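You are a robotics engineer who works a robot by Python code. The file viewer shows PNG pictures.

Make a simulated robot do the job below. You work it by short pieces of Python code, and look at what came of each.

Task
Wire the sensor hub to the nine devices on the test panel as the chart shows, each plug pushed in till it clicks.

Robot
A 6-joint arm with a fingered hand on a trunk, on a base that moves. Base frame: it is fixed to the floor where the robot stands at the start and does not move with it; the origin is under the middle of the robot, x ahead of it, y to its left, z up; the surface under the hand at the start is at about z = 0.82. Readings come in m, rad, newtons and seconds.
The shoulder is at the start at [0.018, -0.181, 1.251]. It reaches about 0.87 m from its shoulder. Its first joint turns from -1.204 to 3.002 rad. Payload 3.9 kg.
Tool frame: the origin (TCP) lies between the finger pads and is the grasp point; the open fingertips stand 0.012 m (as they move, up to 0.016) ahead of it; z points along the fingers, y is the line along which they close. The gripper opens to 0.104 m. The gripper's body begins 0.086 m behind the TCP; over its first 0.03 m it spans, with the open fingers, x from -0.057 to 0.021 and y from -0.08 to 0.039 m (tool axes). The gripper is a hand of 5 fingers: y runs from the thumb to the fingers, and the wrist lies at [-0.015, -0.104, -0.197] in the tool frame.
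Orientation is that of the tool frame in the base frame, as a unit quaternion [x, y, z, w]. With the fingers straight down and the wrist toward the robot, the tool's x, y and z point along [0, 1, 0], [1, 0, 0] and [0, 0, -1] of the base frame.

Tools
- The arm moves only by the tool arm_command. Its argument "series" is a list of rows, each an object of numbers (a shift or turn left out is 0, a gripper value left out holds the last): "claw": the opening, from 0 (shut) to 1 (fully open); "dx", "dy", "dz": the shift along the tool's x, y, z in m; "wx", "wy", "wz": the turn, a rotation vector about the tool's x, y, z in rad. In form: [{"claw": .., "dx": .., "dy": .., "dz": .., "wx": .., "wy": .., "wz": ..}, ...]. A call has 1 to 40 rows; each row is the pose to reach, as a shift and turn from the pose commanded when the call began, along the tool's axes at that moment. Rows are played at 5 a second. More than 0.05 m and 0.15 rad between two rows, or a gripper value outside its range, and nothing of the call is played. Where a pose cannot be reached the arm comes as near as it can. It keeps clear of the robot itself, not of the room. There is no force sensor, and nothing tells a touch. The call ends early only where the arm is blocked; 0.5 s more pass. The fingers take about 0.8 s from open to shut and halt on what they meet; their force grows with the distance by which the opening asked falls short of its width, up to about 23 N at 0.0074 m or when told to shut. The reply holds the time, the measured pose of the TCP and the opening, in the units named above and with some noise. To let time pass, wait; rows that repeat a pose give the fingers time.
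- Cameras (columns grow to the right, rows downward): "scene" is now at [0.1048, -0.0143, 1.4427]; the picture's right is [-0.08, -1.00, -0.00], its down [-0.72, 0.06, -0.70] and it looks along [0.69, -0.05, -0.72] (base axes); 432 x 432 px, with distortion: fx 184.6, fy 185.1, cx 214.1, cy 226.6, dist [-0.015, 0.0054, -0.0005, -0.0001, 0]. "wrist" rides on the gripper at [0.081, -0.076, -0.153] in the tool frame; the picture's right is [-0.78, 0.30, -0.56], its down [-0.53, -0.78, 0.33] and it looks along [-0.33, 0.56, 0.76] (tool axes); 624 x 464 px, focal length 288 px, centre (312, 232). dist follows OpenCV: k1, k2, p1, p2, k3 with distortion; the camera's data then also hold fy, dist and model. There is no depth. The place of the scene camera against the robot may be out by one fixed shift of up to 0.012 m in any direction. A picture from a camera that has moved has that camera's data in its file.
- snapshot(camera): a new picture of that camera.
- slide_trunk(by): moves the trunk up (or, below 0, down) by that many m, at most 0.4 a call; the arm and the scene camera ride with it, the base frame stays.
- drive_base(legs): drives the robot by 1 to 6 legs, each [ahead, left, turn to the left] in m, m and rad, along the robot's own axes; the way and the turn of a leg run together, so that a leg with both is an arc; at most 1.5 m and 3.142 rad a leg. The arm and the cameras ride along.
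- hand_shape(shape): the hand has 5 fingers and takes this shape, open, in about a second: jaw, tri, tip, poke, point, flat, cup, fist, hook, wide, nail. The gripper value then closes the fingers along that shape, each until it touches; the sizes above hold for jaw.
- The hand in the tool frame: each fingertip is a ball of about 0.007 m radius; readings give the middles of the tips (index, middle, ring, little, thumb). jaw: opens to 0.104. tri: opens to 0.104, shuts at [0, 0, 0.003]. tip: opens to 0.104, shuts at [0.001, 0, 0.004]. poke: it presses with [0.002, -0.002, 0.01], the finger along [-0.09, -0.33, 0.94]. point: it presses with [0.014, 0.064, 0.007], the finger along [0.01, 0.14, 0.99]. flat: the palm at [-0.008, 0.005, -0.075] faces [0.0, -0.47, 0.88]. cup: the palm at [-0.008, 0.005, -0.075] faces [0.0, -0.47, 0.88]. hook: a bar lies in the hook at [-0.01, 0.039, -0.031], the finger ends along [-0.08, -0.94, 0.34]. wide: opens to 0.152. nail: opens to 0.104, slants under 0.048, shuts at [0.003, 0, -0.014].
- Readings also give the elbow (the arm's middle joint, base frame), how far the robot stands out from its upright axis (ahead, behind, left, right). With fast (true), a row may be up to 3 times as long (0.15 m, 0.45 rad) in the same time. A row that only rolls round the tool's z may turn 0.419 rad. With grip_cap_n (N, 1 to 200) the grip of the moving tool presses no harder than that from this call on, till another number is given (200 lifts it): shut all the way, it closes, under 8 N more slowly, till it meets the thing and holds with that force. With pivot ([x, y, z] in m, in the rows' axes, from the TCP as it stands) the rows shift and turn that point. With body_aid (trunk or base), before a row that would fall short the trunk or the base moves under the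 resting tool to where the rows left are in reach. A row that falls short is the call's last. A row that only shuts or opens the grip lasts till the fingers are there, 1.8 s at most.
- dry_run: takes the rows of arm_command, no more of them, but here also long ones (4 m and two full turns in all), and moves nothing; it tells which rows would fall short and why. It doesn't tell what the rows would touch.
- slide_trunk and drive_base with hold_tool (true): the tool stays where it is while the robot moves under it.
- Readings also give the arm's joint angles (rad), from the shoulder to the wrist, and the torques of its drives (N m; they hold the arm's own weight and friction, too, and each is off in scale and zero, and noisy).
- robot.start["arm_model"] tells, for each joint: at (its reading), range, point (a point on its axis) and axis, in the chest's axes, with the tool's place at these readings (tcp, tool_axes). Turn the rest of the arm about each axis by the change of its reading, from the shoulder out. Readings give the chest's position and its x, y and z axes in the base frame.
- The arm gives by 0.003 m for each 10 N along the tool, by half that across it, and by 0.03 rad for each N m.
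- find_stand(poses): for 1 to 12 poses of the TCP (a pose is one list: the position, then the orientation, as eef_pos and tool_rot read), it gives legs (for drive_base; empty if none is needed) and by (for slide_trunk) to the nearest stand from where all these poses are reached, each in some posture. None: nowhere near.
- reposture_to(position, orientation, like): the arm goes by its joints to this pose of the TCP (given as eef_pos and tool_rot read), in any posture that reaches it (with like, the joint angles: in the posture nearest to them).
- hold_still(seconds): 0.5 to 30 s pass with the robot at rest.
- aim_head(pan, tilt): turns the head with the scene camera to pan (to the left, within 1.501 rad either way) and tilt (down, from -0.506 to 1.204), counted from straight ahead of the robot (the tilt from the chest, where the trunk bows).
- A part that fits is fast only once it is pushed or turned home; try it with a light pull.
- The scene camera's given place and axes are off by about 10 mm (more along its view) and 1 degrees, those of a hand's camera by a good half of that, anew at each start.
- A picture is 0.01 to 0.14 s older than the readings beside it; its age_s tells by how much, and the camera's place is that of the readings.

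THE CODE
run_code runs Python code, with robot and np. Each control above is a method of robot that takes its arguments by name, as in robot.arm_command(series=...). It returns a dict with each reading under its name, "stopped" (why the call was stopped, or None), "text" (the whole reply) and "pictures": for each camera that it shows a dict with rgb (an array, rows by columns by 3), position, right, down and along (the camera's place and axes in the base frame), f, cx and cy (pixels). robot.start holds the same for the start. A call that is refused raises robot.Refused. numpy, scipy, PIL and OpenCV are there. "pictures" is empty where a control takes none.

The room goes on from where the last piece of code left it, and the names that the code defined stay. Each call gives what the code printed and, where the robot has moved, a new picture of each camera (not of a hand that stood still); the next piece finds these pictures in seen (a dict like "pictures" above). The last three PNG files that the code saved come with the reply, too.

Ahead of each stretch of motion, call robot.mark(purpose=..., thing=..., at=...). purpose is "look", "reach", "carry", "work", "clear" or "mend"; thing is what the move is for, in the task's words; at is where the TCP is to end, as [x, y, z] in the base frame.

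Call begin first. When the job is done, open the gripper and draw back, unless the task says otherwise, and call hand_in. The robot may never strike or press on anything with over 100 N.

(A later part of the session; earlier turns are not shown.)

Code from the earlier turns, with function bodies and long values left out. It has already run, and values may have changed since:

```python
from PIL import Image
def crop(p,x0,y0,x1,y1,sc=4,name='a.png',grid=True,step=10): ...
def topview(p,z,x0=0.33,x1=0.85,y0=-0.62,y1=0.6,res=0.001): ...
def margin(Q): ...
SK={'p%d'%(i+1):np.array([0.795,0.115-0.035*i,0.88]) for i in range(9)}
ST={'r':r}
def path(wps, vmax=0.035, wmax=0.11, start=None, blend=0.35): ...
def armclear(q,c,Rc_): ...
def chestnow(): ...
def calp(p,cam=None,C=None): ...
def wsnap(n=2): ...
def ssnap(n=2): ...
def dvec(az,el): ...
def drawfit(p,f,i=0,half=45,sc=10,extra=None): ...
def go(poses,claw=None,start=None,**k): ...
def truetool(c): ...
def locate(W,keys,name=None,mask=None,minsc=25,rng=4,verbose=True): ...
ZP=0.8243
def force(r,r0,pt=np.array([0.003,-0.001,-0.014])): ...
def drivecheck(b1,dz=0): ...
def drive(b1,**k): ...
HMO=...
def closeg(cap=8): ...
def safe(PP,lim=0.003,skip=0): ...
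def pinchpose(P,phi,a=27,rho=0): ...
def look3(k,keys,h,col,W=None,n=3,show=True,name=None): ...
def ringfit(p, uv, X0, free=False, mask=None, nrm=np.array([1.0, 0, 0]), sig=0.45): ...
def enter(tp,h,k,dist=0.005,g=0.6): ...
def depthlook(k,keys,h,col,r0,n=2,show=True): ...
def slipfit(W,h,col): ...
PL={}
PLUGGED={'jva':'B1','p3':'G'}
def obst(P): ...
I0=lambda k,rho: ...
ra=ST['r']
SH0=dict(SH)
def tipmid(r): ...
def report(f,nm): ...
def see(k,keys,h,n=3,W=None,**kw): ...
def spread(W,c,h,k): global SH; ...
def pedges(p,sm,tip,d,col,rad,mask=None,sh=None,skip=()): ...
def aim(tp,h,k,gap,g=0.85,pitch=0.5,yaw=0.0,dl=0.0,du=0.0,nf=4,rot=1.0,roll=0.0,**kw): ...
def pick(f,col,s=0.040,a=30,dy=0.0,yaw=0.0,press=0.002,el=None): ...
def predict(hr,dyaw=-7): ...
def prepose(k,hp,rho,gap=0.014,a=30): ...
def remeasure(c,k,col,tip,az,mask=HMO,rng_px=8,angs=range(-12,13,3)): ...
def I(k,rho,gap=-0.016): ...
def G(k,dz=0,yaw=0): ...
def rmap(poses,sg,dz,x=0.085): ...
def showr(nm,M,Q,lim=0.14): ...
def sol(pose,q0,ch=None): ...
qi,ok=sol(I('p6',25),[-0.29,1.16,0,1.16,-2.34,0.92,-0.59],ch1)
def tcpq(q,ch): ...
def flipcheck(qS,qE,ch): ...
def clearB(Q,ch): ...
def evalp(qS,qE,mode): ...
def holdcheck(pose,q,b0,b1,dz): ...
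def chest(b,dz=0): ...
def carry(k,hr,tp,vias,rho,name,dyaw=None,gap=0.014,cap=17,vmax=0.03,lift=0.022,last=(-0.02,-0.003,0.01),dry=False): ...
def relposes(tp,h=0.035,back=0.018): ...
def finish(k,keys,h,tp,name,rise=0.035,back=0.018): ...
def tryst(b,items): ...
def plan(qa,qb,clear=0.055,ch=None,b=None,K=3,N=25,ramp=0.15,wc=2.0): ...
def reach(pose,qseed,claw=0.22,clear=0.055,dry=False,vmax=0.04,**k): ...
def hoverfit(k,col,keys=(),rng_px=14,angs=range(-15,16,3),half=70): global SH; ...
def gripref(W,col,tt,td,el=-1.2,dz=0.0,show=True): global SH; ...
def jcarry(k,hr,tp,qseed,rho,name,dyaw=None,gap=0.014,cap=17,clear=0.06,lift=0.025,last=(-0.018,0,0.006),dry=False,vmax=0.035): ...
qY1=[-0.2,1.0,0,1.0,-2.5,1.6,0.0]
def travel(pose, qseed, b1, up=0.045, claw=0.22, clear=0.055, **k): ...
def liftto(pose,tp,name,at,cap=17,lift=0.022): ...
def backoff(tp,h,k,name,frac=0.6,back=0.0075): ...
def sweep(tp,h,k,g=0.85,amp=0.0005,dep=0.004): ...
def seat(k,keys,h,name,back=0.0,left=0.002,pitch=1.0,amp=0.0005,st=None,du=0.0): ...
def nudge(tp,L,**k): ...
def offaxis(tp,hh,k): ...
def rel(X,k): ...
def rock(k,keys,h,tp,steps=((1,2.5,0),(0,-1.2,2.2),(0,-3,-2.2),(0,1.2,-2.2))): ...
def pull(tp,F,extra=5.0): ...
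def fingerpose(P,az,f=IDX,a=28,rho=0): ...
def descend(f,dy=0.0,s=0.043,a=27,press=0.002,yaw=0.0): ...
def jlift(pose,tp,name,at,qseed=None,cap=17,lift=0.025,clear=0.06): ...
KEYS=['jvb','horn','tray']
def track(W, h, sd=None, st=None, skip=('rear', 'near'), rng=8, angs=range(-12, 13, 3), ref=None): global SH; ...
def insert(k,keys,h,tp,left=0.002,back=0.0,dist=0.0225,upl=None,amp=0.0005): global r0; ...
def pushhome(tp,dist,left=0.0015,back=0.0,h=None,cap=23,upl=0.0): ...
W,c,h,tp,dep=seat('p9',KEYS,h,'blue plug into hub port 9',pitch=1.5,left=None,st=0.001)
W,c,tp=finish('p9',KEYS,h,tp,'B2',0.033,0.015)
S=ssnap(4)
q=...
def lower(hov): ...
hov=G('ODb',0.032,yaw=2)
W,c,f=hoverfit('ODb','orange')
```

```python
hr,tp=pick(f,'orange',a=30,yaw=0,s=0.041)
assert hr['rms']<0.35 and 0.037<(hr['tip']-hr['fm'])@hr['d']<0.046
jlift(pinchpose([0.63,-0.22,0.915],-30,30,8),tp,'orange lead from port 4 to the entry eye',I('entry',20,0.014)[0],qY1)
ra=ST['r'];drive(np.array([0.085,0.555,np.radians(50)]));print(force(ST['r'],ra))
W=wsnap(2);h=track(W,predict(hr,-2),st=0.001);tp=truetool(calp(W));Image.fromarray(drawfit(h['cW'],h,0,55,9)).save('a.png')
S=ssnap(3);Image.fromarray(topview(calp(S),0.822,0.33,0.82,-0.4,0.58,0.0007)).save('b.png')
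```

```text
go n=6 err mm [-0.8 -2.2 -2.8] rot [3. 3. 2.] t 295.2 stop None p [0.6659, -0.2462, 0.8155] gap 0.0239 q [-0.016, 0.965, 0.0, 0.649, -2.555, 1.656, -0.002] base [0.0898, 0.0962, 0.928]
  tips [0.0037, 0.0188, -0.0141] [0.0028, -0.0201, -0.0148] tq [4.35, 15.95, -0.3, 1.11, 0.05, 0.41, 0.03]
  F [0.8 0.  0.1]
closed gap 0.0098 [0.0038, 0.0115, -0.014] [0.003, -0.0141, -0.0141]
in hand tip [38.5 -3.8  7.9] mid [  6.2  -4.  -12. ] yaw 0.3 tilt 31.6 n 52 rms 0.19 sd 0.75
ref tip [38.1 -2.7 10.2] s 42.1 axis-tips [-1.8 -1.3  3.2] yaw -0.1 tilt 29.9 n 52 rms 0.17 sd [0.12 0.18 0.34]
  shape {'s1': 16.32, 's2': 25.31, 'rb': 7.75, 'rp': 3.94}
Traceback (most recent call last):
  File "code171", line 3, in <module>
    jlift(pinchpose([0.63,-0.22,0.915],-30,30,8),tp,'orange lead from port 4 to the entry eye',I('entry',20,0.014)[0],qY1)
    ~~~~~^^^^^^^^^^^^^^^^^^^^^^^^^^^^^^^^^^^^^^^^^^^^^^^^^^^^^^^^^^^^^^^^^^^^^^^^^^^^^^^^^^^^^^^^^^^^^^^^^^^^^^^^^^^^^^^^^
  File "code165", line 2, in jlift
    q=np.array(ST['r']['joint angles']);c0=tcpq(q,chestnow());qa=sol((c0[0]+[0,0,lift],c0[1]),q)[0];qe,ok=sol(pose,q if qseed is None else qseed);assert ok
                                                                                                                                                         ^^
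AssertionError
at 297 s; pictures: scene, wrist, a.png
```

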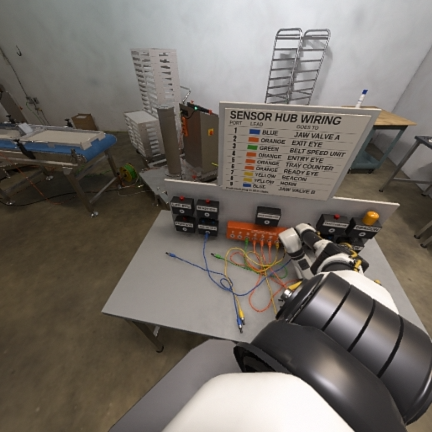

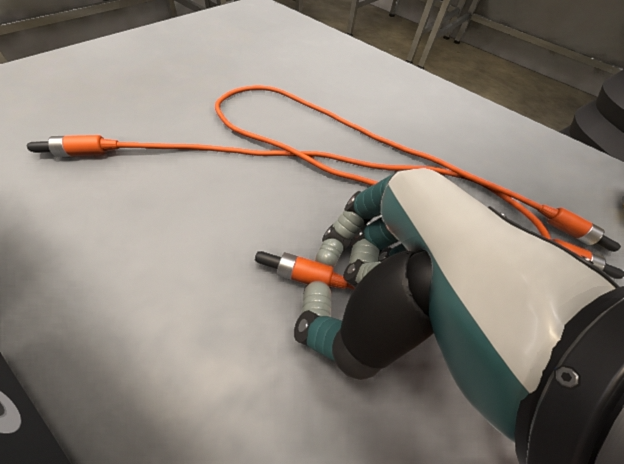

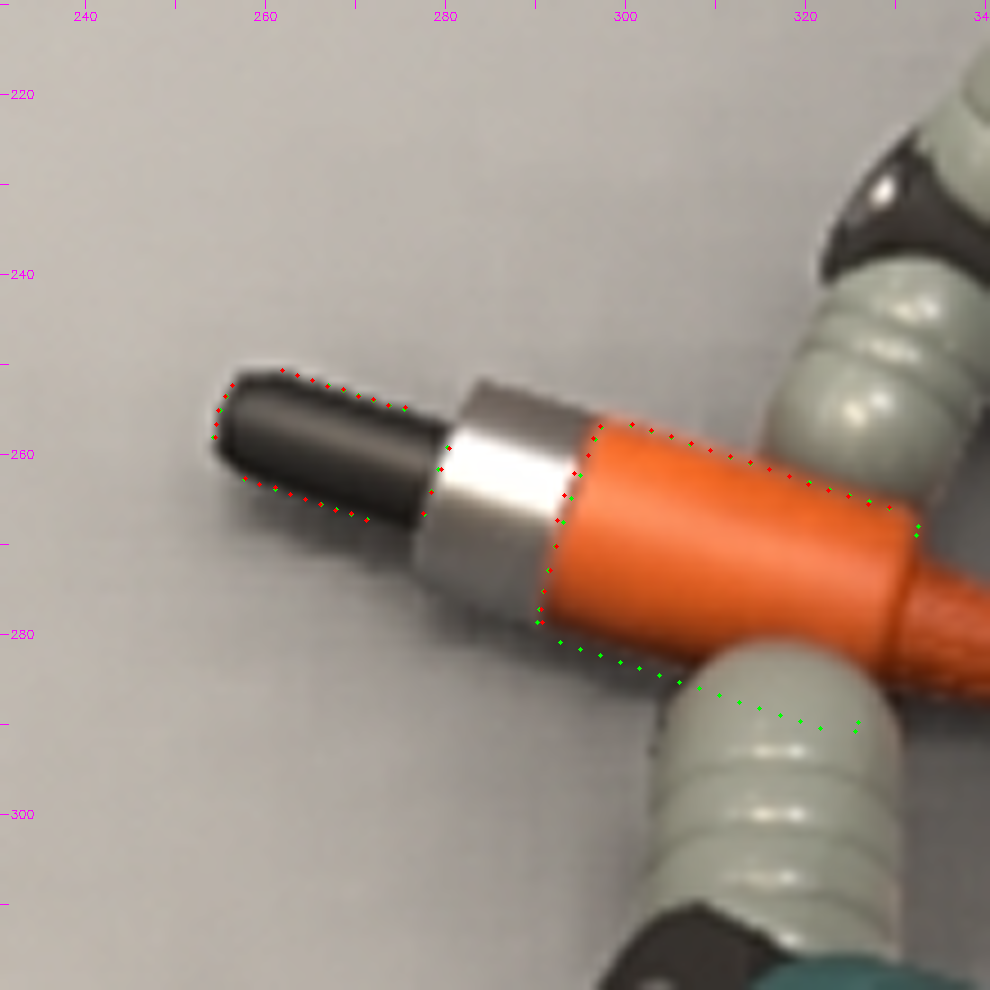

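```python
import inspect
q=np.array(ST['r']['joint angles']);print(q.round(2),ST['r']['robot x, y, heading'],ST['r']['eef_pos'])
for P in ([0.66,-0.24,0.89],[0.66,-0.22,0.90],[0.67,-0.22,0.905],[0.66,-0.20,0.905],[0.65,-0.2,0.9],[0.64,-0.2,0.9]):
    for az in (-50,-40,-30):
        for rho in (0,8):
            qq,ok=sol(pinchpose(P,az,30,rho),q);print(P,az,rho,ok,round(margin(qq),2),qq.round(2),round(armclear(qq,*chestnow())[0],3))
hp_=predict(hr,-3)
for y in (0.50,0.52,0.555,0.58,0.6):
    tryst(np.array([0.085,y,np.radians(50)]),[(prepose('entry',hp_,20,0.014),qi),(prepose('entry',hp_,20,-0.016),qi)])
```

```text
[-0.02  0.96  0.    0.65 -2.56  1.66 -0.  ] [0.0898, 0.0962, 0.928] [0.6658, -0.2463, 0.8155]
[0.66, -0.24, 0.89] -50 0 True 0.42 [-0.51  1.24  0.    1.17 -2.21  1.59  0.12] 0.058
[0.66, -0.24, 0.89] -50 8 True 0.38 [-0.77  1.39  0.    1.25 -1.97  1.32  0.27] 0.078
[0.66, -0.24, 0.89] -40 0 True 0.49 [-0.66  1.31  0.    1.28 -2.2   1.47  0.12] 0.07
[0.66, -0.24, 0.89] -40 8 True 0.1 [-1.06  1.58  0.    1.33 -1.86  1.07  0.32] 0.086
[0.66, -0.24, 0.89] -30 0 True 0.32 [-0.83  1.41  0.    1.38 -2.19  1.32  0.15] 0.084
[0.66, -0.24, 0.89] -30 8 False 0.0 [-1.15  1.66  0.    1.41 -1.94  0.95  0.36] 0.091
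[0.66, -0.22, 0.9] -50 0 True 0.36 [-0.48  1.25  0.    1.22 -2.21  1.65  0.15] 0.049
[0.66, -0.22, 0.9] -50 8 True 0.4 [-0.75  1.42  0.    1.3  -1.96  1.36  0.31] 0.068
[0.66, -0.22, 0.9] -40 0 True 0.48 [-0.63  1.33  0.    1.33 -2.19  1.53  0.15] 0.063
[0.66, -0.22, 0.9] -40 8 False 0.12 [-1.03  1.61  0.    1.37 -1.85  1.11  0.35] 0.076
[0.66, -0.22, 0.9] -30 0 True 0.35 [-0.8   1.43  0.    1.42 -2.18  1.37  0.18] 0.079
[0.66, -0.22, 0.9] -30 8 False 0.06 [-1.09  1.66  0.    1.46 -1.95  1.03  0.38] 0.087
[0.67, -0.22, 0.905] -50 0 True 0.34 [-0.45  1.25  0.    1.19 -2.22  1.66  0.12] 0.046
[0.67, -0.22, 0.905] -50 8 True 0.44 [-0.71  1.41  0.    1.27 -1.97  1.38  0.28] 0.065
[0.67, -0.22, 0.905] -40 0 True 0.47 [-0.6   1.33  0.    1.3  -2.2   1.54  0.12] 0.058
[0.67, -0.22, 0.905] -40 8 False 0.14 [-1.01  1.61  0.    1.34 -1.84  1.12  0.31] 0.072
[0.67, -0.22, 0.905] -30 0 True 0.36 [-0.79  1.44  0.    1.4  -2.17  1.37  0.15] 0.073
[0.67, -0.22, 0.905] -30 8 False 0.03 [-1.12  1.7   0.    1.43 -1.9   1.    0.36] 0.079
[0.66, -0.2, 0.905] -50 0 True 0.29 [-0.43  1.23  0.    1.25 -2.25  1.72  0.16] 0.043
[0.66, -0.2, 0.905] -50 8 True 0.49 [-0.66  1.38  0.    1.33 -2.02  1.45  0.32] 0.061
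[0.66, -0.2, 0.905] -40 0 True 0.4 [-0.56  1.3   0.    1.36 -2.24  1.6   0.15] 0.06
[0.66, -0.2, 0.905] -40 8 True 0.25 [-0.9   1.55  0.    1.41 -1.94  1.23  0.35] 0.073
[0.66, -0.2, 0.905] -30 0 True 0.43 [-0.72  1.4   0.    1.46 -2.22  1.46  0.17] 0.077
[0.66, -0.2, 0.905] -30 8 False 0.07 [-1.08  1.69  0.    1.49 -1.94  1.05  0.4 ] 0.085
[0.65, -0.2, 0.9] -50 0 True 0.3 [-0.46  1.23  0.    1.28 -2.23  1.7   0.19] 0.048
[0.65, -0.2, 0.9] -50 8 True 0.46 [-0.69  1.38  0.    1.36 -2.02  1.43  0.36] 0.066
[0.65, -0.2, 0.9] -40 0 True 0.41 [-0.58  1.29  0.    1.39 -2.24  1.6   0.18] 0.065
[0.65, -0.2, 0.9] -40 8 True 0.25 [-0.91  1.54  0.    1.44 -1.96  1.23  0.38] 0.079
[0.65, -0.2, 0.9] -30 0 True 0.42 [-0.73  1.38  0.    1.48 -2.24  1.46  0.19] 0.084
[0.65, -0.2, 0.9] -30 8 False 0.04 [-1.12  1.7   0.    1.51 -1.95  1.03  0.45] 0.091
[0.64, -0.2, 0.9] -50 0 True 0.32 [-0.51  1.25  0.    1.32 -2.2   1.69  0.23] 0.054
[0.64, -0.2, 0.9] -50 8 True 0.39 [-0.76  1.42  0.    1.39 -1.97  1.39  0.4 ] 0.072
[0.64, -0.2, 0.9] -40 0 True 0.43 [-0.63  1.32  0.    1.42 -2.21  1.58  0.22] 0.072
[0.64, -0.2, 0.9] -40 8 False 0.13 [-1.02  1.62  0.    1.47 -1.89  1.15  0.45] 0.084
[0.64, -0.2, 0.9] -30 0 True 0.37 [-0.78  1.41  0.    1.51 -2.21  1.44  0.24] 0.092
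[0.64, -0.2, 0.9] -30 8 False 0.04 [-1.11  1.69  0.    1.55 -1.97  1.05  0.48] 0.1
[0.085 0.5  ] 50 ok m0.20 q2 1.00 cl0.072 | ok m0.18 q2 0.97 cl0.048
[0.085 0.52 ] 50 ok m0.25 q2 1.06 cl0.071 | ok m0.23 q2 1.02 cl0.048
[0.085 0.555] 50 ok m0.34 q2 1.15 cl0.070 | ok m0.32 q2 1.10 cl0.047
[0.085 0.58 ] 50 ok m0.41 q2 1.22 cl0.069 | ok m0.39 q2 1.16 cl0.046
[0.085 0.6  ] 50 ok m0.46 q2 1.27 cl0.068 | ok m0.45 q2 1.20 cl0.046
at 297 s; pictures: none, as the robot has not moved
```

```python
print({k:v.round(3).tolist() for k,v in SK.items()})
r=jlift(pinchpose([0.65,-0.2,0.9],-40,30,0),tp,'orange lead from port 4',[0.65,-0.2,0.9])
S=ssnap(2);Image.fromarray(topview(calp(S),0.822,0.3,0.85,-0.55,0.55,0.001)).save('a.png')
```

```text
{'p1': [0.787, 0.132, 0.867], 'p2': [0.787, 0.096, 0.867], 'p3': [0.788, 0.06, 0.867], 'p4': [0.788, 0.024, 0.867], 'p5': [0.789, -0.012, 0.867], 'p6': [0.789, -0.048, 0.867], 'p7': [0.79, -0.084, 0.867], 'p8': [0.79, -0.12, 0.867], 'p9': [0.791, -0.156, 0.867], 'exit': [0.783, 0.378, 0.987], 'ready': [0.785, 0.258, 0.987], 'entry': [0.783, 0.378, 0.867], 'jva': [0.785, 0.258, 0.867], 'belt': [0.789, -0.012, 0.987], 'tray': [0.793, -0.282, 0.987], 'beacon': [0.795, -0.402, 0.987], 'jvb': [0.793, -0.282, 0.867], 'horn': [0.795, -0.402, 0.867]}
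plan: short 0.014 len 0.11 z 0.843..0.890
7 {'ok': True, 'marg': np.float64(0.3), 'step': np.float64(0.17), 'arm': np.float64(0.04), 'hand': np.float64(0.038), 'q': array([-0.58,  1.29,  0.  ,  1.39, -2.24,  1.6 ,  0.18])}
go n=7 err mm [-1.  -2.7 -0.6] rot [ 8. -7. -0.] t 298.5 stop None p [0.6526, -0.2012, 0.891] gap 0.0081 q [-0.578, 1.295, 0.0, 1.401, -2.241, 1.621, 0.199] base [0.0898, 0.0962, 0.928]
at 299 s; pictures: scene, wrist, a.png
```

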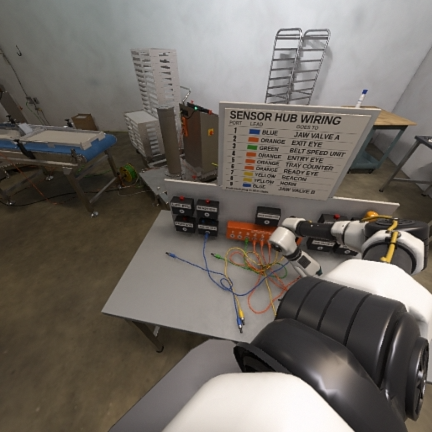

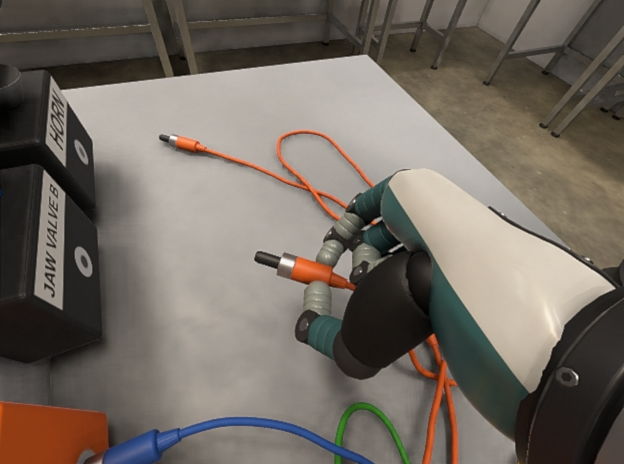

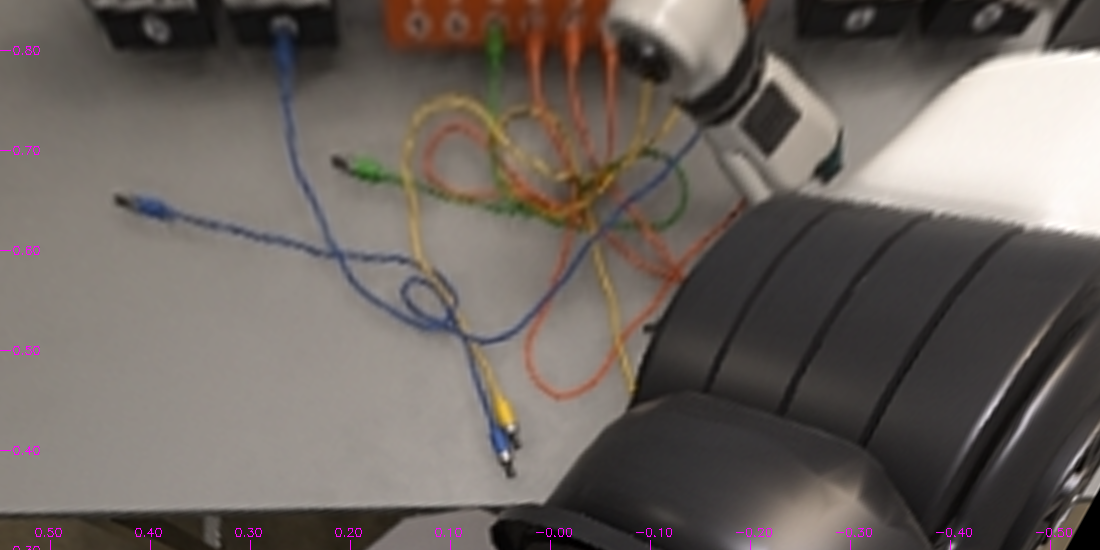

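```python
rb=ST['r']
robot.mark(purpose='carry',thing='orange lead from port 4 to the entry eye',at=[0.64,0.24,0.89])
r=drive(np.array([0.087,0.35,np.radians(51.5)]))
S=ssnap(2);Image.fromarray(topview(calp(S),0.822,0.3,0.85,-0.55,0.55,0.001)).save('a.png');print(force(ST['r'],rb)[0])
```

```text
drive clear [0.066 0.082] max base x 0.089 tcp ends [0.638 0.036 0.894]
t 301.5 stop None p [0.6381, 0.035, 0.8905] gap 0.0085 q [-0.578, 1.295, 0.0, 1.403, -2.241, 1.621, 0.201] base [0.0846, 0.3472, 0.903]
[ 0.9  0.1 -0.9]
at 302 s; pictures: scene, wrist, a.png
```

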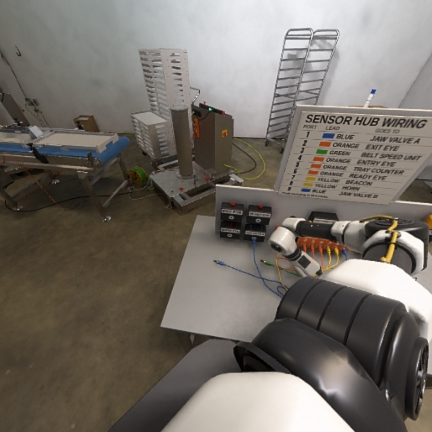

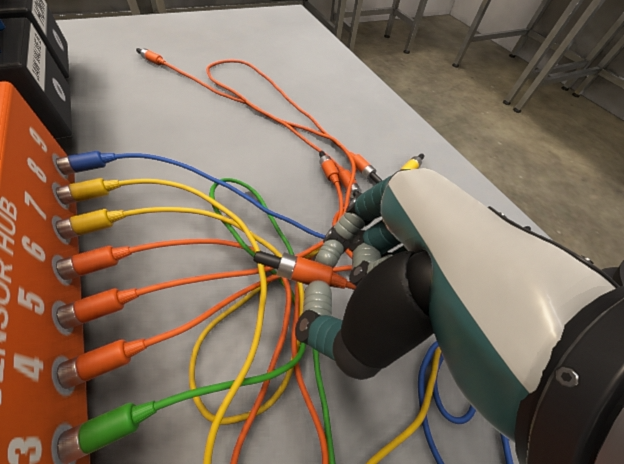

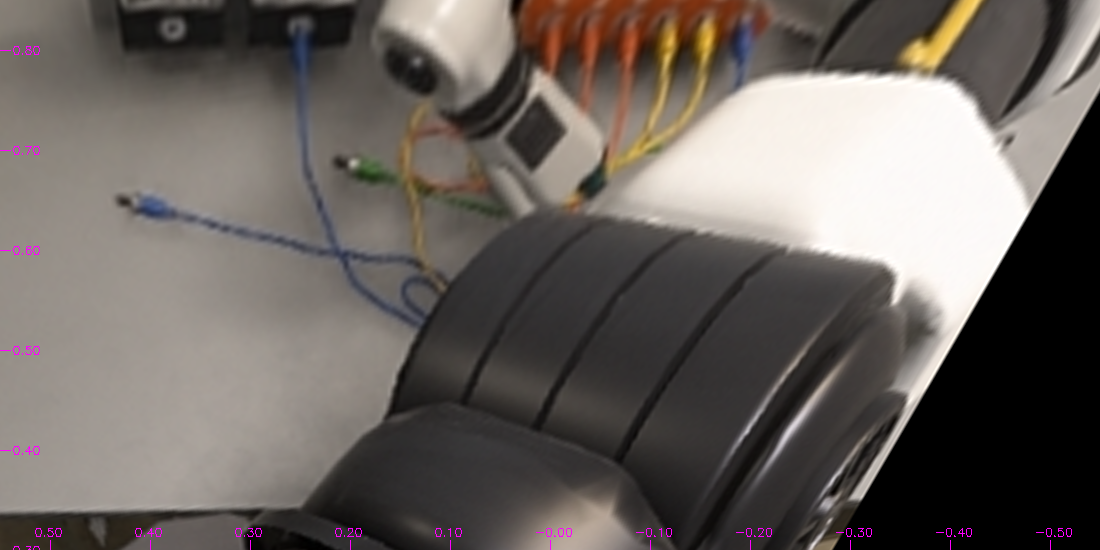

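```python
r=drive(np.array([0.085,0.555,np.radians(50)]))
W=wsnap(2);h=track(W,predict(hr,-3),st=0.001);print(force(ST['r'],rb)[0])
S=ssnap(2);Image.fromarray(topview(calp(S),0.822,0.3,0.85,-0.55,0.55,0.001)).save('a.png')
Image.fromarray(drawfit(h['cW'],h,0,55,9)).save('b.png')
```

```text
drive clear [0.073 0.082] max base x 0.085 tcp ends [0.627 0.229 0.894]
t 305.4 stop None p [0.6297, 0.2256, 0.8918] gap 0.0084 q [-0.578, 1.295, 0.0, 1.403, -2.241, 1.621, 0.201] base [0.0863, 0.5548, 0.871]
track tip [39.4 -6.8  6.5] s 42.6 axis-tips [-1.6 -1.2  3.4] yaw -5.7 tilt 23.9 n 51 rms 0.21 sd [0.14 0.16 0.3 ]
   tip off ref plane: free -4.6 used -3.9 (tip edges 5)
[ 0.7  0.1 -0.3]
at 307 s; pictures: scene, wrist, a.png, b.png
```

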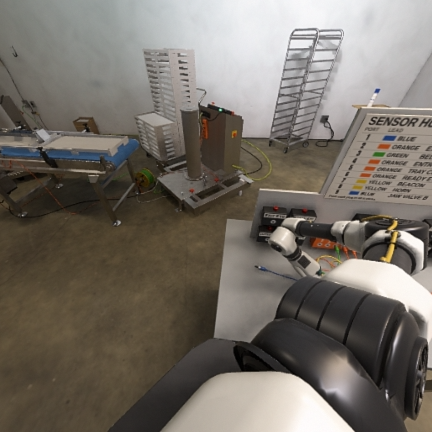

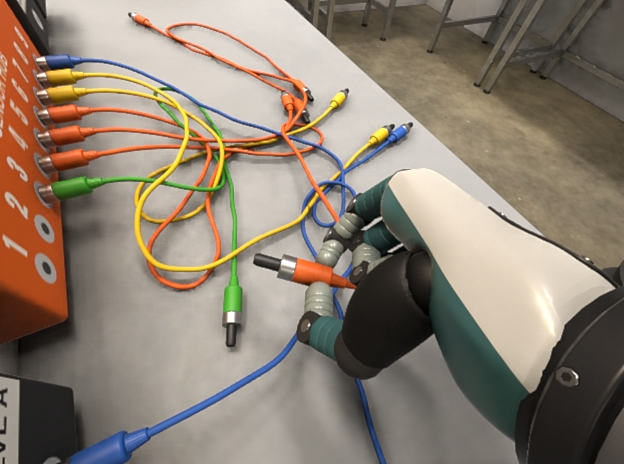

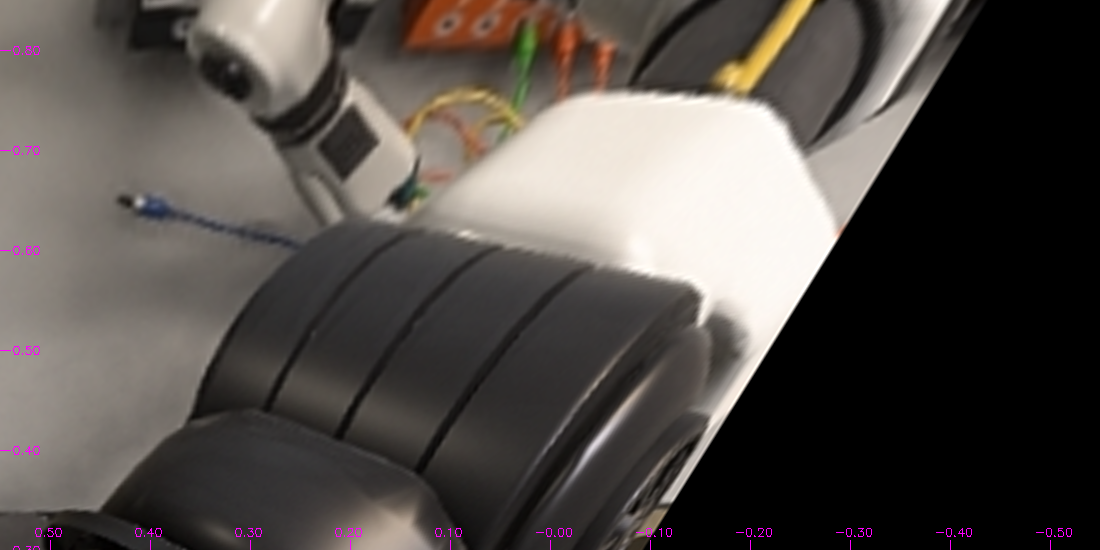

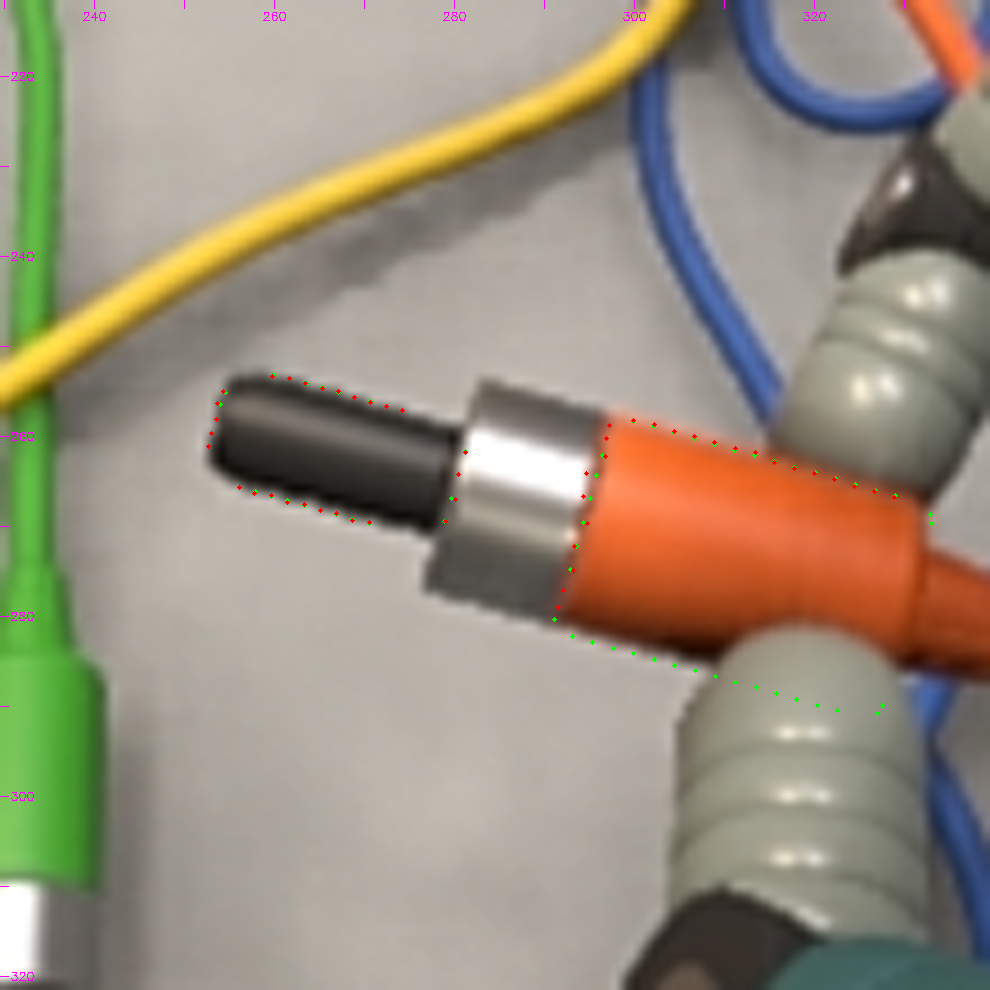

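```python
W=wsnap(4);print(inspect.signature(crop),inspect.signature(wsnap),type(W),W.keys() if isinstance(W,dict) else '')
im=Image.fromarray(np.clip(W['rgb'],0,255).astype(np.uint8)).crop((110,0,430,250)).resize((1280,1000),Image.BICUBIC);im.save('a.png')
c=locate(W,[x for x in SK if x not in PLUGGED],mask=HMO)
Image.fromarray(topview(c,0.822,0.3,0.85,-0.55,0.35,0.0008)).save('b.png')
```

```text
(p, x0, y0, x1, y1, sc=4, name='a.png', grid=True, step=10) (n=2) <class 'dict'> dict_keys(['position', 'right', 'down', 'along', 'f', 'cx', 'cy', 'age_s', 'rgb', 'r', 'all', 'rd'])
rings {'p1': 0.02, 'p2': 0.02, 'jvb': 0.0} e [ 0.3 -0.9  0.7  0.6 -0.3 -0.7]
at 307 s; pictures: a.png, b.png
```

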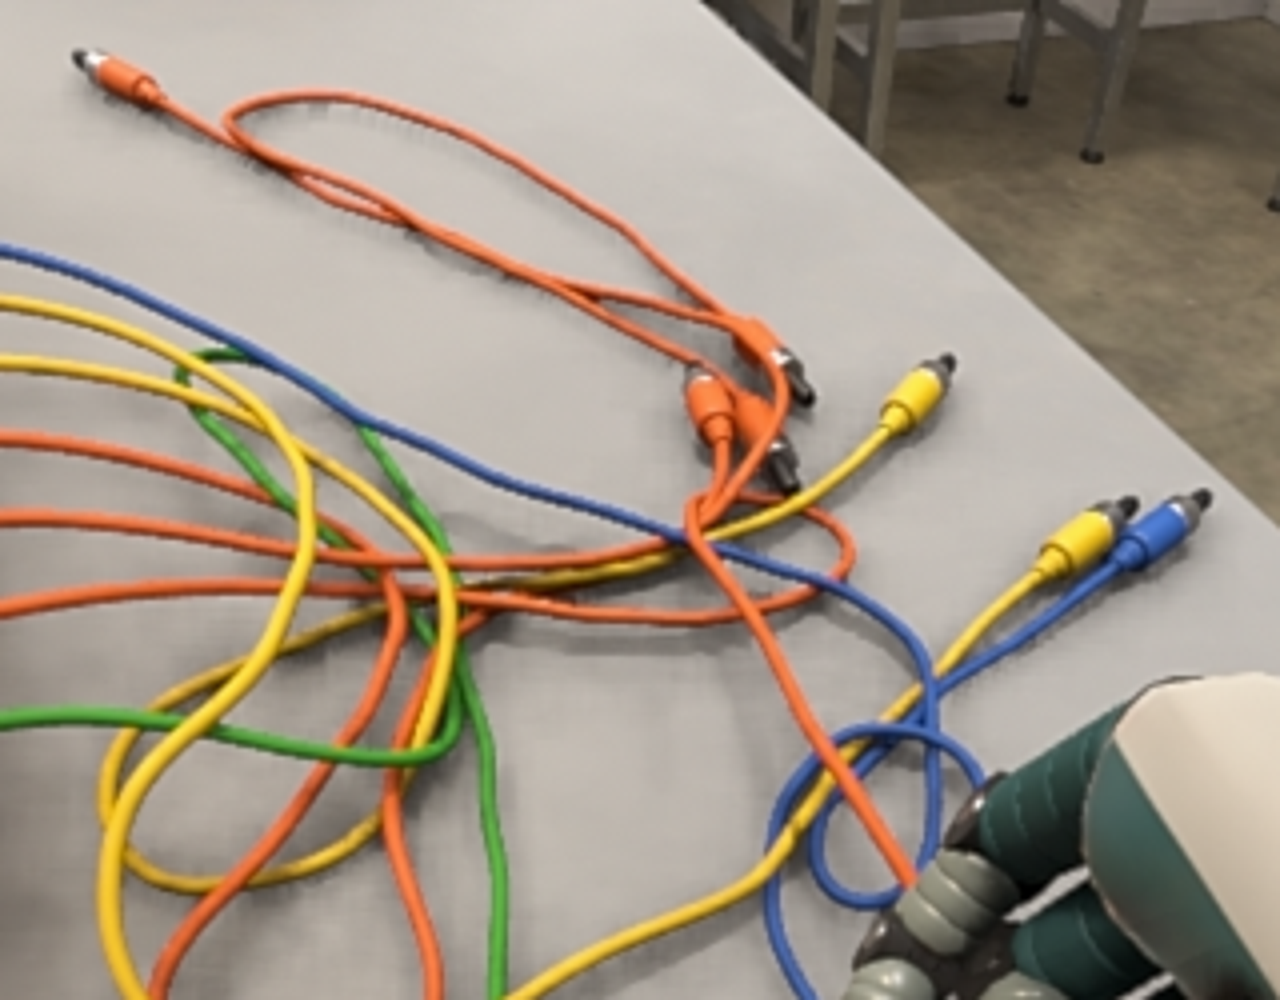

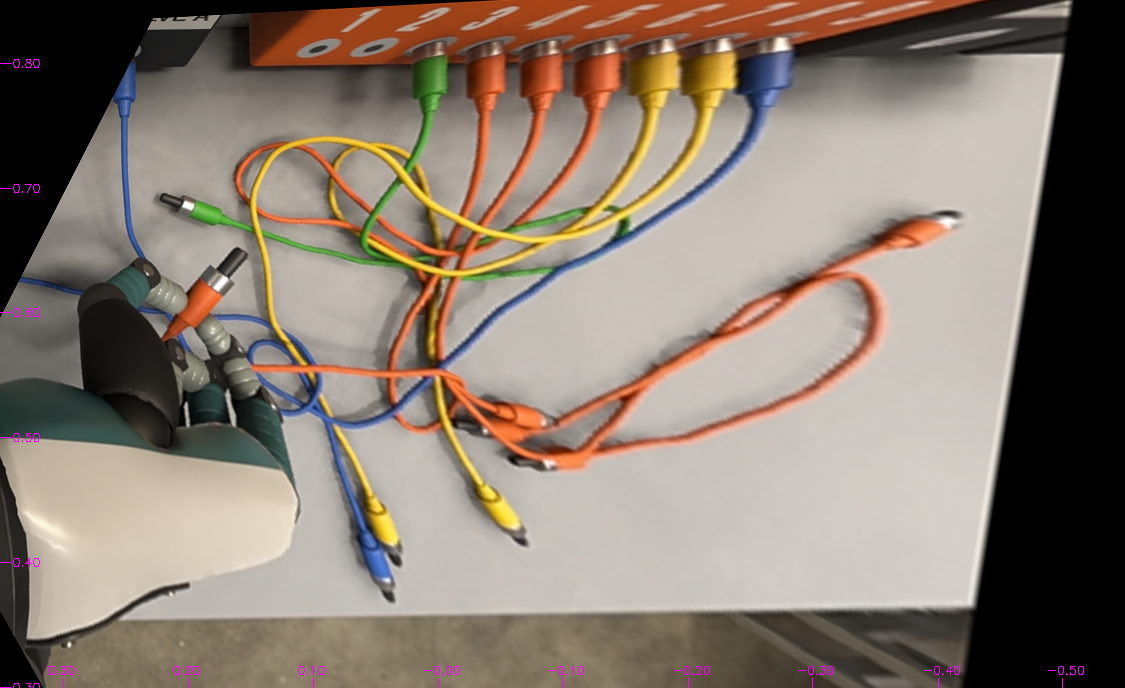

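```python
tp=truetool(c)
hp=predict(h,0)
for rho in (15,20,25,30):
    for gap in (0.014,-0.016):
        pz=prepose('entry',hp,rho,gap);qq,ok=sol(pz,qi);print(rho,gap,ok,round(margin(qq),2),qq.round(2),np.round(armclear(qq,*chestnow()),3))
```

```text
15 0.014 True 0.33 [-0.3   1.12  0.    1.39 -2.54  1.24 -0.5 ] [0.063 0.029]
15 -0.016 True 0.29 [-0.18  1.07  0.    1.26 -2.57  1.23 -0.62] [0.041 0.003]
20 0.014 True 0.44 [-0.37  1.17  0.    1.38 -2.42  1.11 -0.48] [0.062 0.029]
20 -0.016 True 0.42 [-0.24  1.11  0.    1.25 -2.45  1.13 -0.62] [0.041 0.005]
25 0.014 True 0.56 [-0.44  1.22  0.    1.36 -2.3   0.98 -0.47] [0.062 0.029]
25 -0.016 True 0.54 [-0.3   1.15  0.    1.23 -2.32  1.01 -0.63] [0.041 0.005]
30 0.014 True 0.54 [-0.52  1.26  0.    1.33 -2.17  0.84 -0.49] [0.062 0.029]
30 -0.016 True 0.6 [-0.36  1.18  0.    1.2  -2.18  0.9  -0.66] [0.041 0.004]
at 307 s; pictures: none, as the robot has not moved
```

```python
KEYS=['entry','exit','ready','p1','p2']
hp=jcarry('entry',h,tp,qi,20,'orange lead from port 4 to the entry eye',lift=0)
print(force(ST['r'],rb)[0])
W,c,h,tp=see('entry',KEYS,hp,st=0.001)
```

```text
plan: short 0.001 len 0.19 z 0.862..0.894
10 {'ok': True, 'marg': np.float64(0.43), 'step': np.float64(0.17), 'arm': np.float64(0.054), 'hand': np.float64(0.021), 'q': array([-0.29,  1.13,  0.  ,  1.34, -2.42,  1.22, -0.46])}
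go n=10 err mm [ 0.5 -1.  -0.7] rot [3. 3. 2.] t 309.0 stop None p [0.7303, 0.3787, 0.857] gap 0.0076 q [-0.293, 1.14, 0.0, 1.368, -2.423, 1.246, -0.445] base [0.0863, 0.5547, 0.871]
[0.0045, 0.0102, -0.0133] [0.002, -0.014, -0.0149]
[2.4 3.6 4.6]
track tip [38.9 -8.2  7.6] s 42.0 axis-tips [-1.9 -1.1  3.7] yaw -7.2 tilt 25.7 n 52 rms 0.27 sd [0.13 0.15 0.3 ]
   tip off ref plane: free -2.9 used -2.6 (tip edges 5)
rings {'exit': 0.0, 'entry': 0.01} e [ 0.5 -1.   0.7 -0.2 -0.7  0.2] sd z 0.7
tip vs entry: gap 13.5 left 0.2 up -0.1 | axis yaw 1.4 pitch -1.1
at 309 s; pictures: scene, wrist, a.png
```

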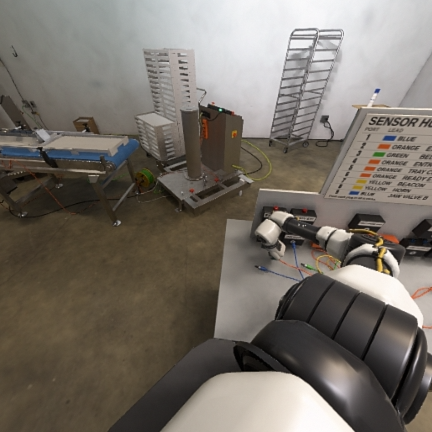

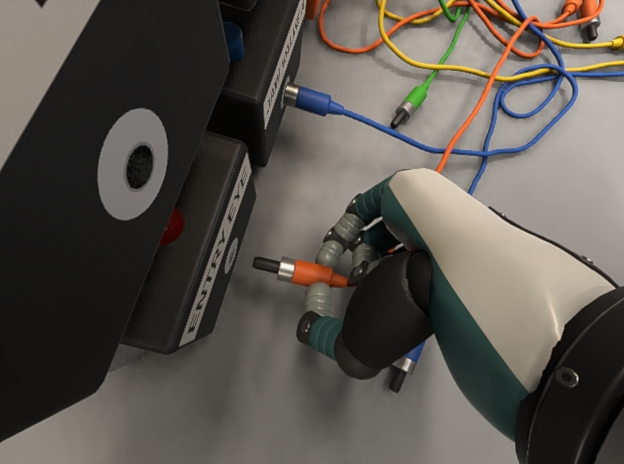

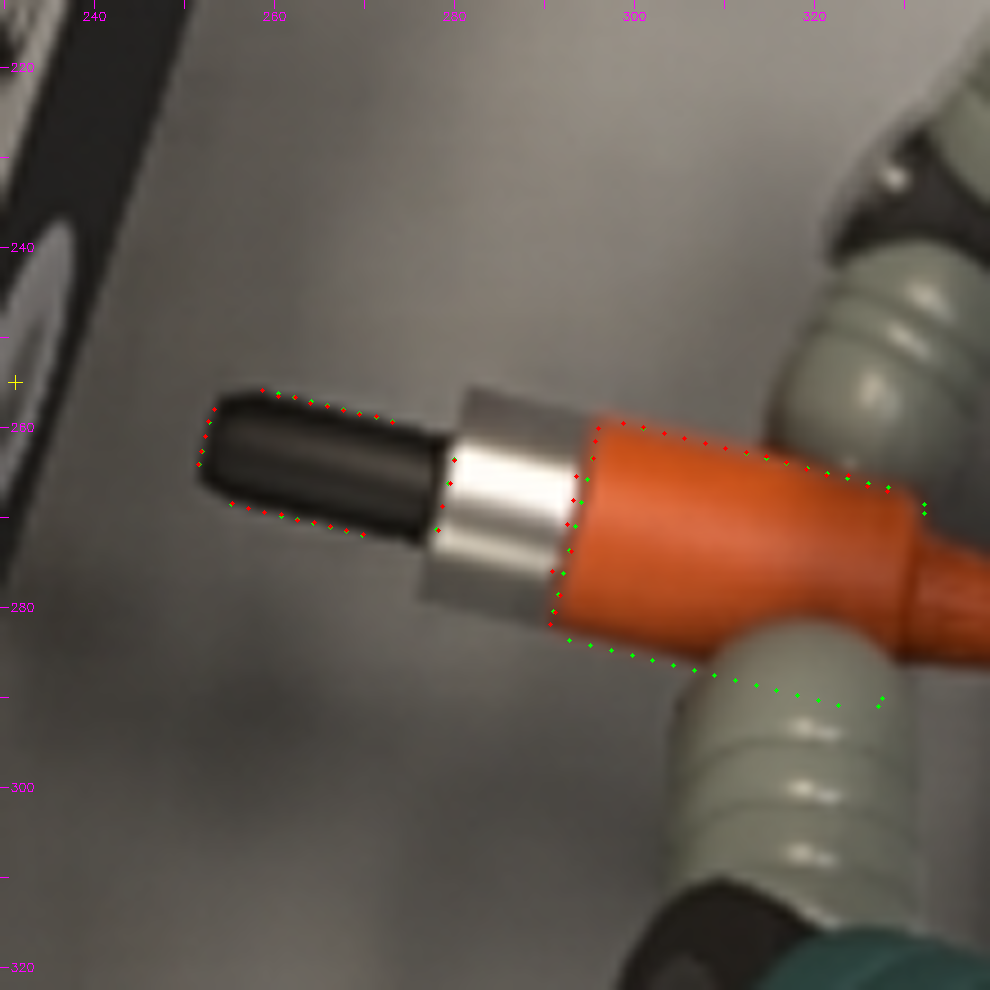

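```python
W,c,h,tp,dep=seat('entry',KEYS,h,'orange plug into the entry eye',pitch=1.5,left=None,st=0.001,back=3)
```

```text
track tip [38.6 -8.2  7.8] s 41.8 axis-tips [-1.9 -1.2  3.7] yaw -7.1 tilt 26.0 n 51 rms 0.28 sd [0.13 0.16 0.3 ]
   tip off ref plane: free -2.7 used -2.3 (tip edges 5)
rings {'exit': 0.0, 'entry': 0.01} e [ 0.7 -1.2  0.9 -0.5 -1.   0.3] sd z 0.7
tip vs entry: gap 13.8 left 0.1 up -0.5 | axis yaw 1.4 pitch -1.4
min hand clear 0.02 seated 0.002
go n=4 err mm [-0.3 -5.  -1.6] rot [ 7. -4. -0.] t 310.6 stop None p [0.7418, 0.3826, 0.8567] gap 0.0074 q [-0.257, 1.105, 0.0, 1.349, -2.494, 1.243, -0.415] base [0.0863, 0.5547, 0.871]
  tips [0.0035, 0.0111, -0.0132] [0.002, -0.014, -0.0149]
track tip [38.8 -8.1  8.3] s 42.8 axis-tips [-1.9 -1.6  3.3] yaw -6.7 tilt 26.7 n 51 rms 0.34 sd [0.13 0.16 0.31]
   tip off ref plane: free -4.2 used -2.0 (tip edges 5)
rings {'exit': 0.0, 'entry': 0.0} e [ 0.1 -1.2 -0.1  0.1 -0.1  0.1] sd z 0.7
tip vs entry: gap 2.3 left 0.6 up -0.9 | axis yaw -0.1 pitch 0.8
{'ok': True, 'marg': np.float64(0.34), 'step': np.float64(0.12), 'arm': np.float64(0.035), 'hand': np.float64(0.002), 'q': array([-0.16,  1.06,  0.  ,  1.22, -2.52,  1.22, -0.53])}
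go n=6 err mm [-0.4 -2.3 -0. ] rot [ 5. -3. -1.] t 312.3 stop None p [0.7494, 0.3799, 0.8554] gap 0.0073 q [-0.229, 1.096, 0.0, 1.318, -2.498, 1.241, -0.445] base [0.0863, 0.5547, 0.871]
  tips [0.0034, 0.0108, -0.0135] [0.0015, -0.0141, -0.015]
depth 3.8 | slip 0.8 yaw 0.4 | tip left -0.7 up 0.2 | rms 0.31 rings 2 | F [3.1 0.3 0.8]
left 1.7 up 1.4
clear at seat 0.01
go n=10 err mm [ 7.1 -1.9  0.2] rot [ 1.  7. -6.] t 316.1 stop None p [0.7647, 0.3809, 0.8572] gap 0.0069 q [-0.166, 1.059, 0.0, 1.264, -2.56, 1.23, -0.459] base [0.0862, 0.5547, 0.871]
  tips [0.0034, 0.0097, -0.0134] [-0.0014, -0.0126, -0.015]
depth 16.2 | slip 3.5 yaw 1.6 | tip left -0.8 up 0.6 | rms 0.26 rings 1 | F [20.3  0.3 -0.8]
pinch fwd,left,up [-24.7  -0.9  -0.4] yaw -1.7
at 316 s; pictures: scene, wrist, a.png
```

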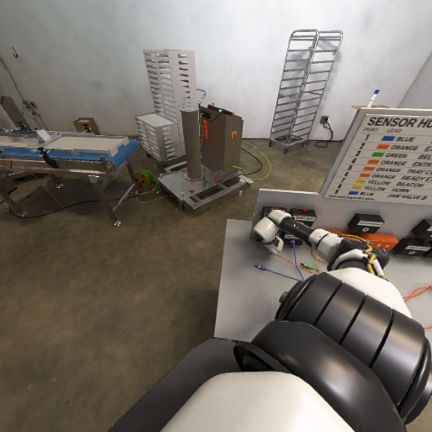

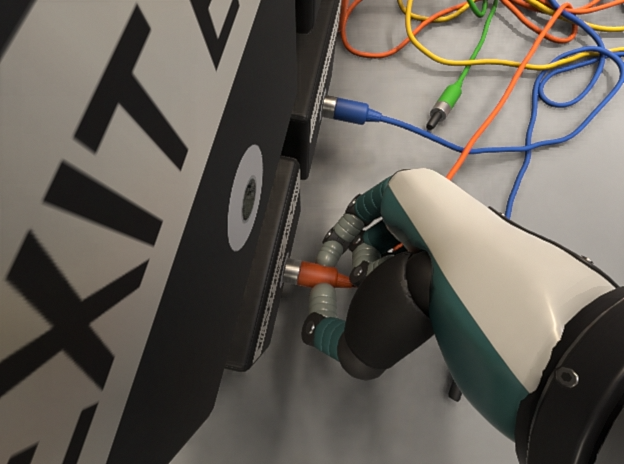

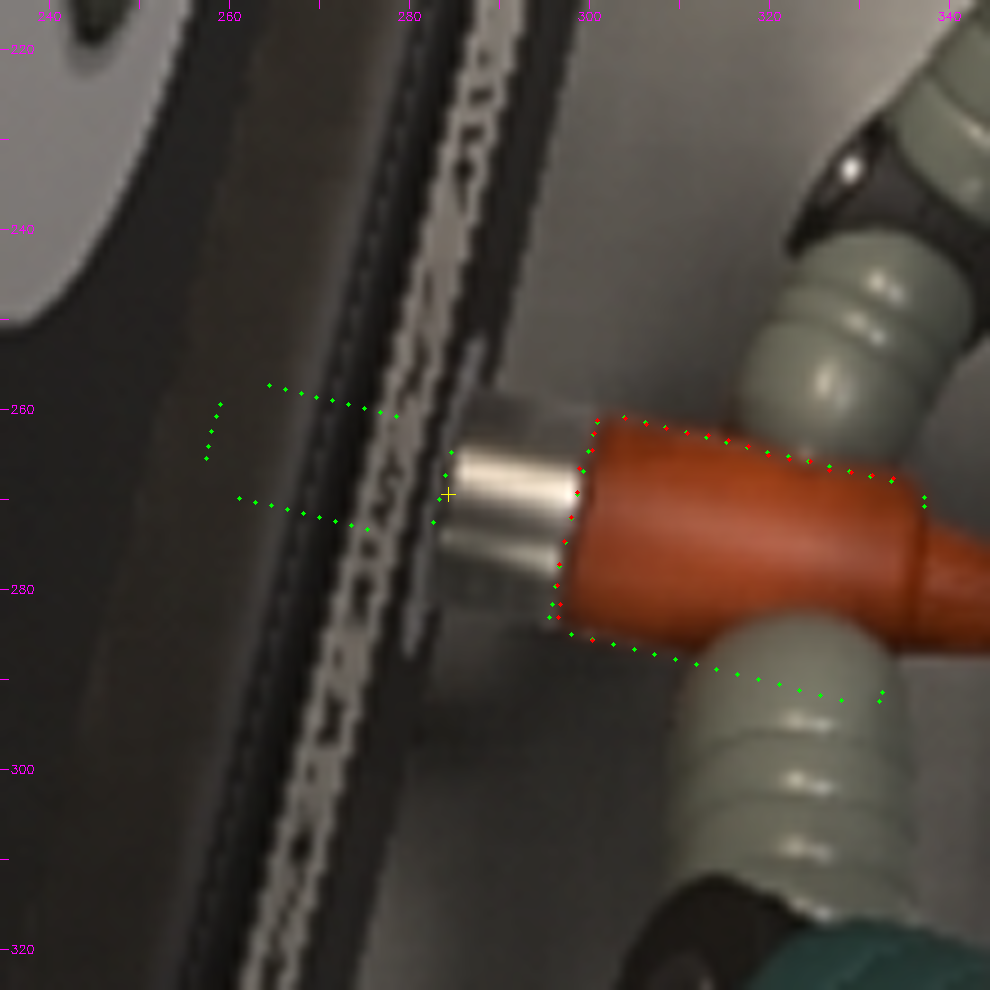

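```python
W,c,tp=finish('entry',KEYS,h,tp,'OD',0.033,0.015)
print(PLUGGED)
Image.fromarray(topview(c,0.822,0.3,0.85,-0.35,0.55,0.0008)).save('b.png')
```

```text
go n=3 err mm [-13.6  -3.4  -0.8] rot [-4. -2.  9.] t 317.0 stop None p [0.7633, 0.3811, 0.8574] gap 0.0061 q [-0.208, 1.082, 0.0, 1.309, -2.552, 1.227, -0.415] base [0.0867, 0.5547, 0.871]
depth 15.9 | slip 1.4 yaw 2.1 | tip left -0.6 up 1.1 | rms 0.26 rings 1 | F [-5.   1.4  1.3]
go n=5 err mm [ 2.4 -3.6 -1.7] rot [ 2. -2. -5.] t 318.4 stop None p [0.7427, 0.3704, 0.8897] gap 0.0235 q [-0.4, 1.271, 0.0, 1.45, -2.388, 1.19, -0.255] base [0.0863, 0.5547, 0.871]
HELD, released
rings {'p1': 0.01, 'exit': 0.0} e [ 1.1 -1.8 -0.3  1.5  0.  -0.4]
{'jva': 'B1', 'p3': 'G', 'p4': 'OD', 'p5': 'OA', 'p6': 'OC', 'p7': 'Y2', 'p8': 'Y1', 'p9': 'B2', 'entry': 'OD'}
at 318 s; pictures: scene, wrist, a.png, b.png
```

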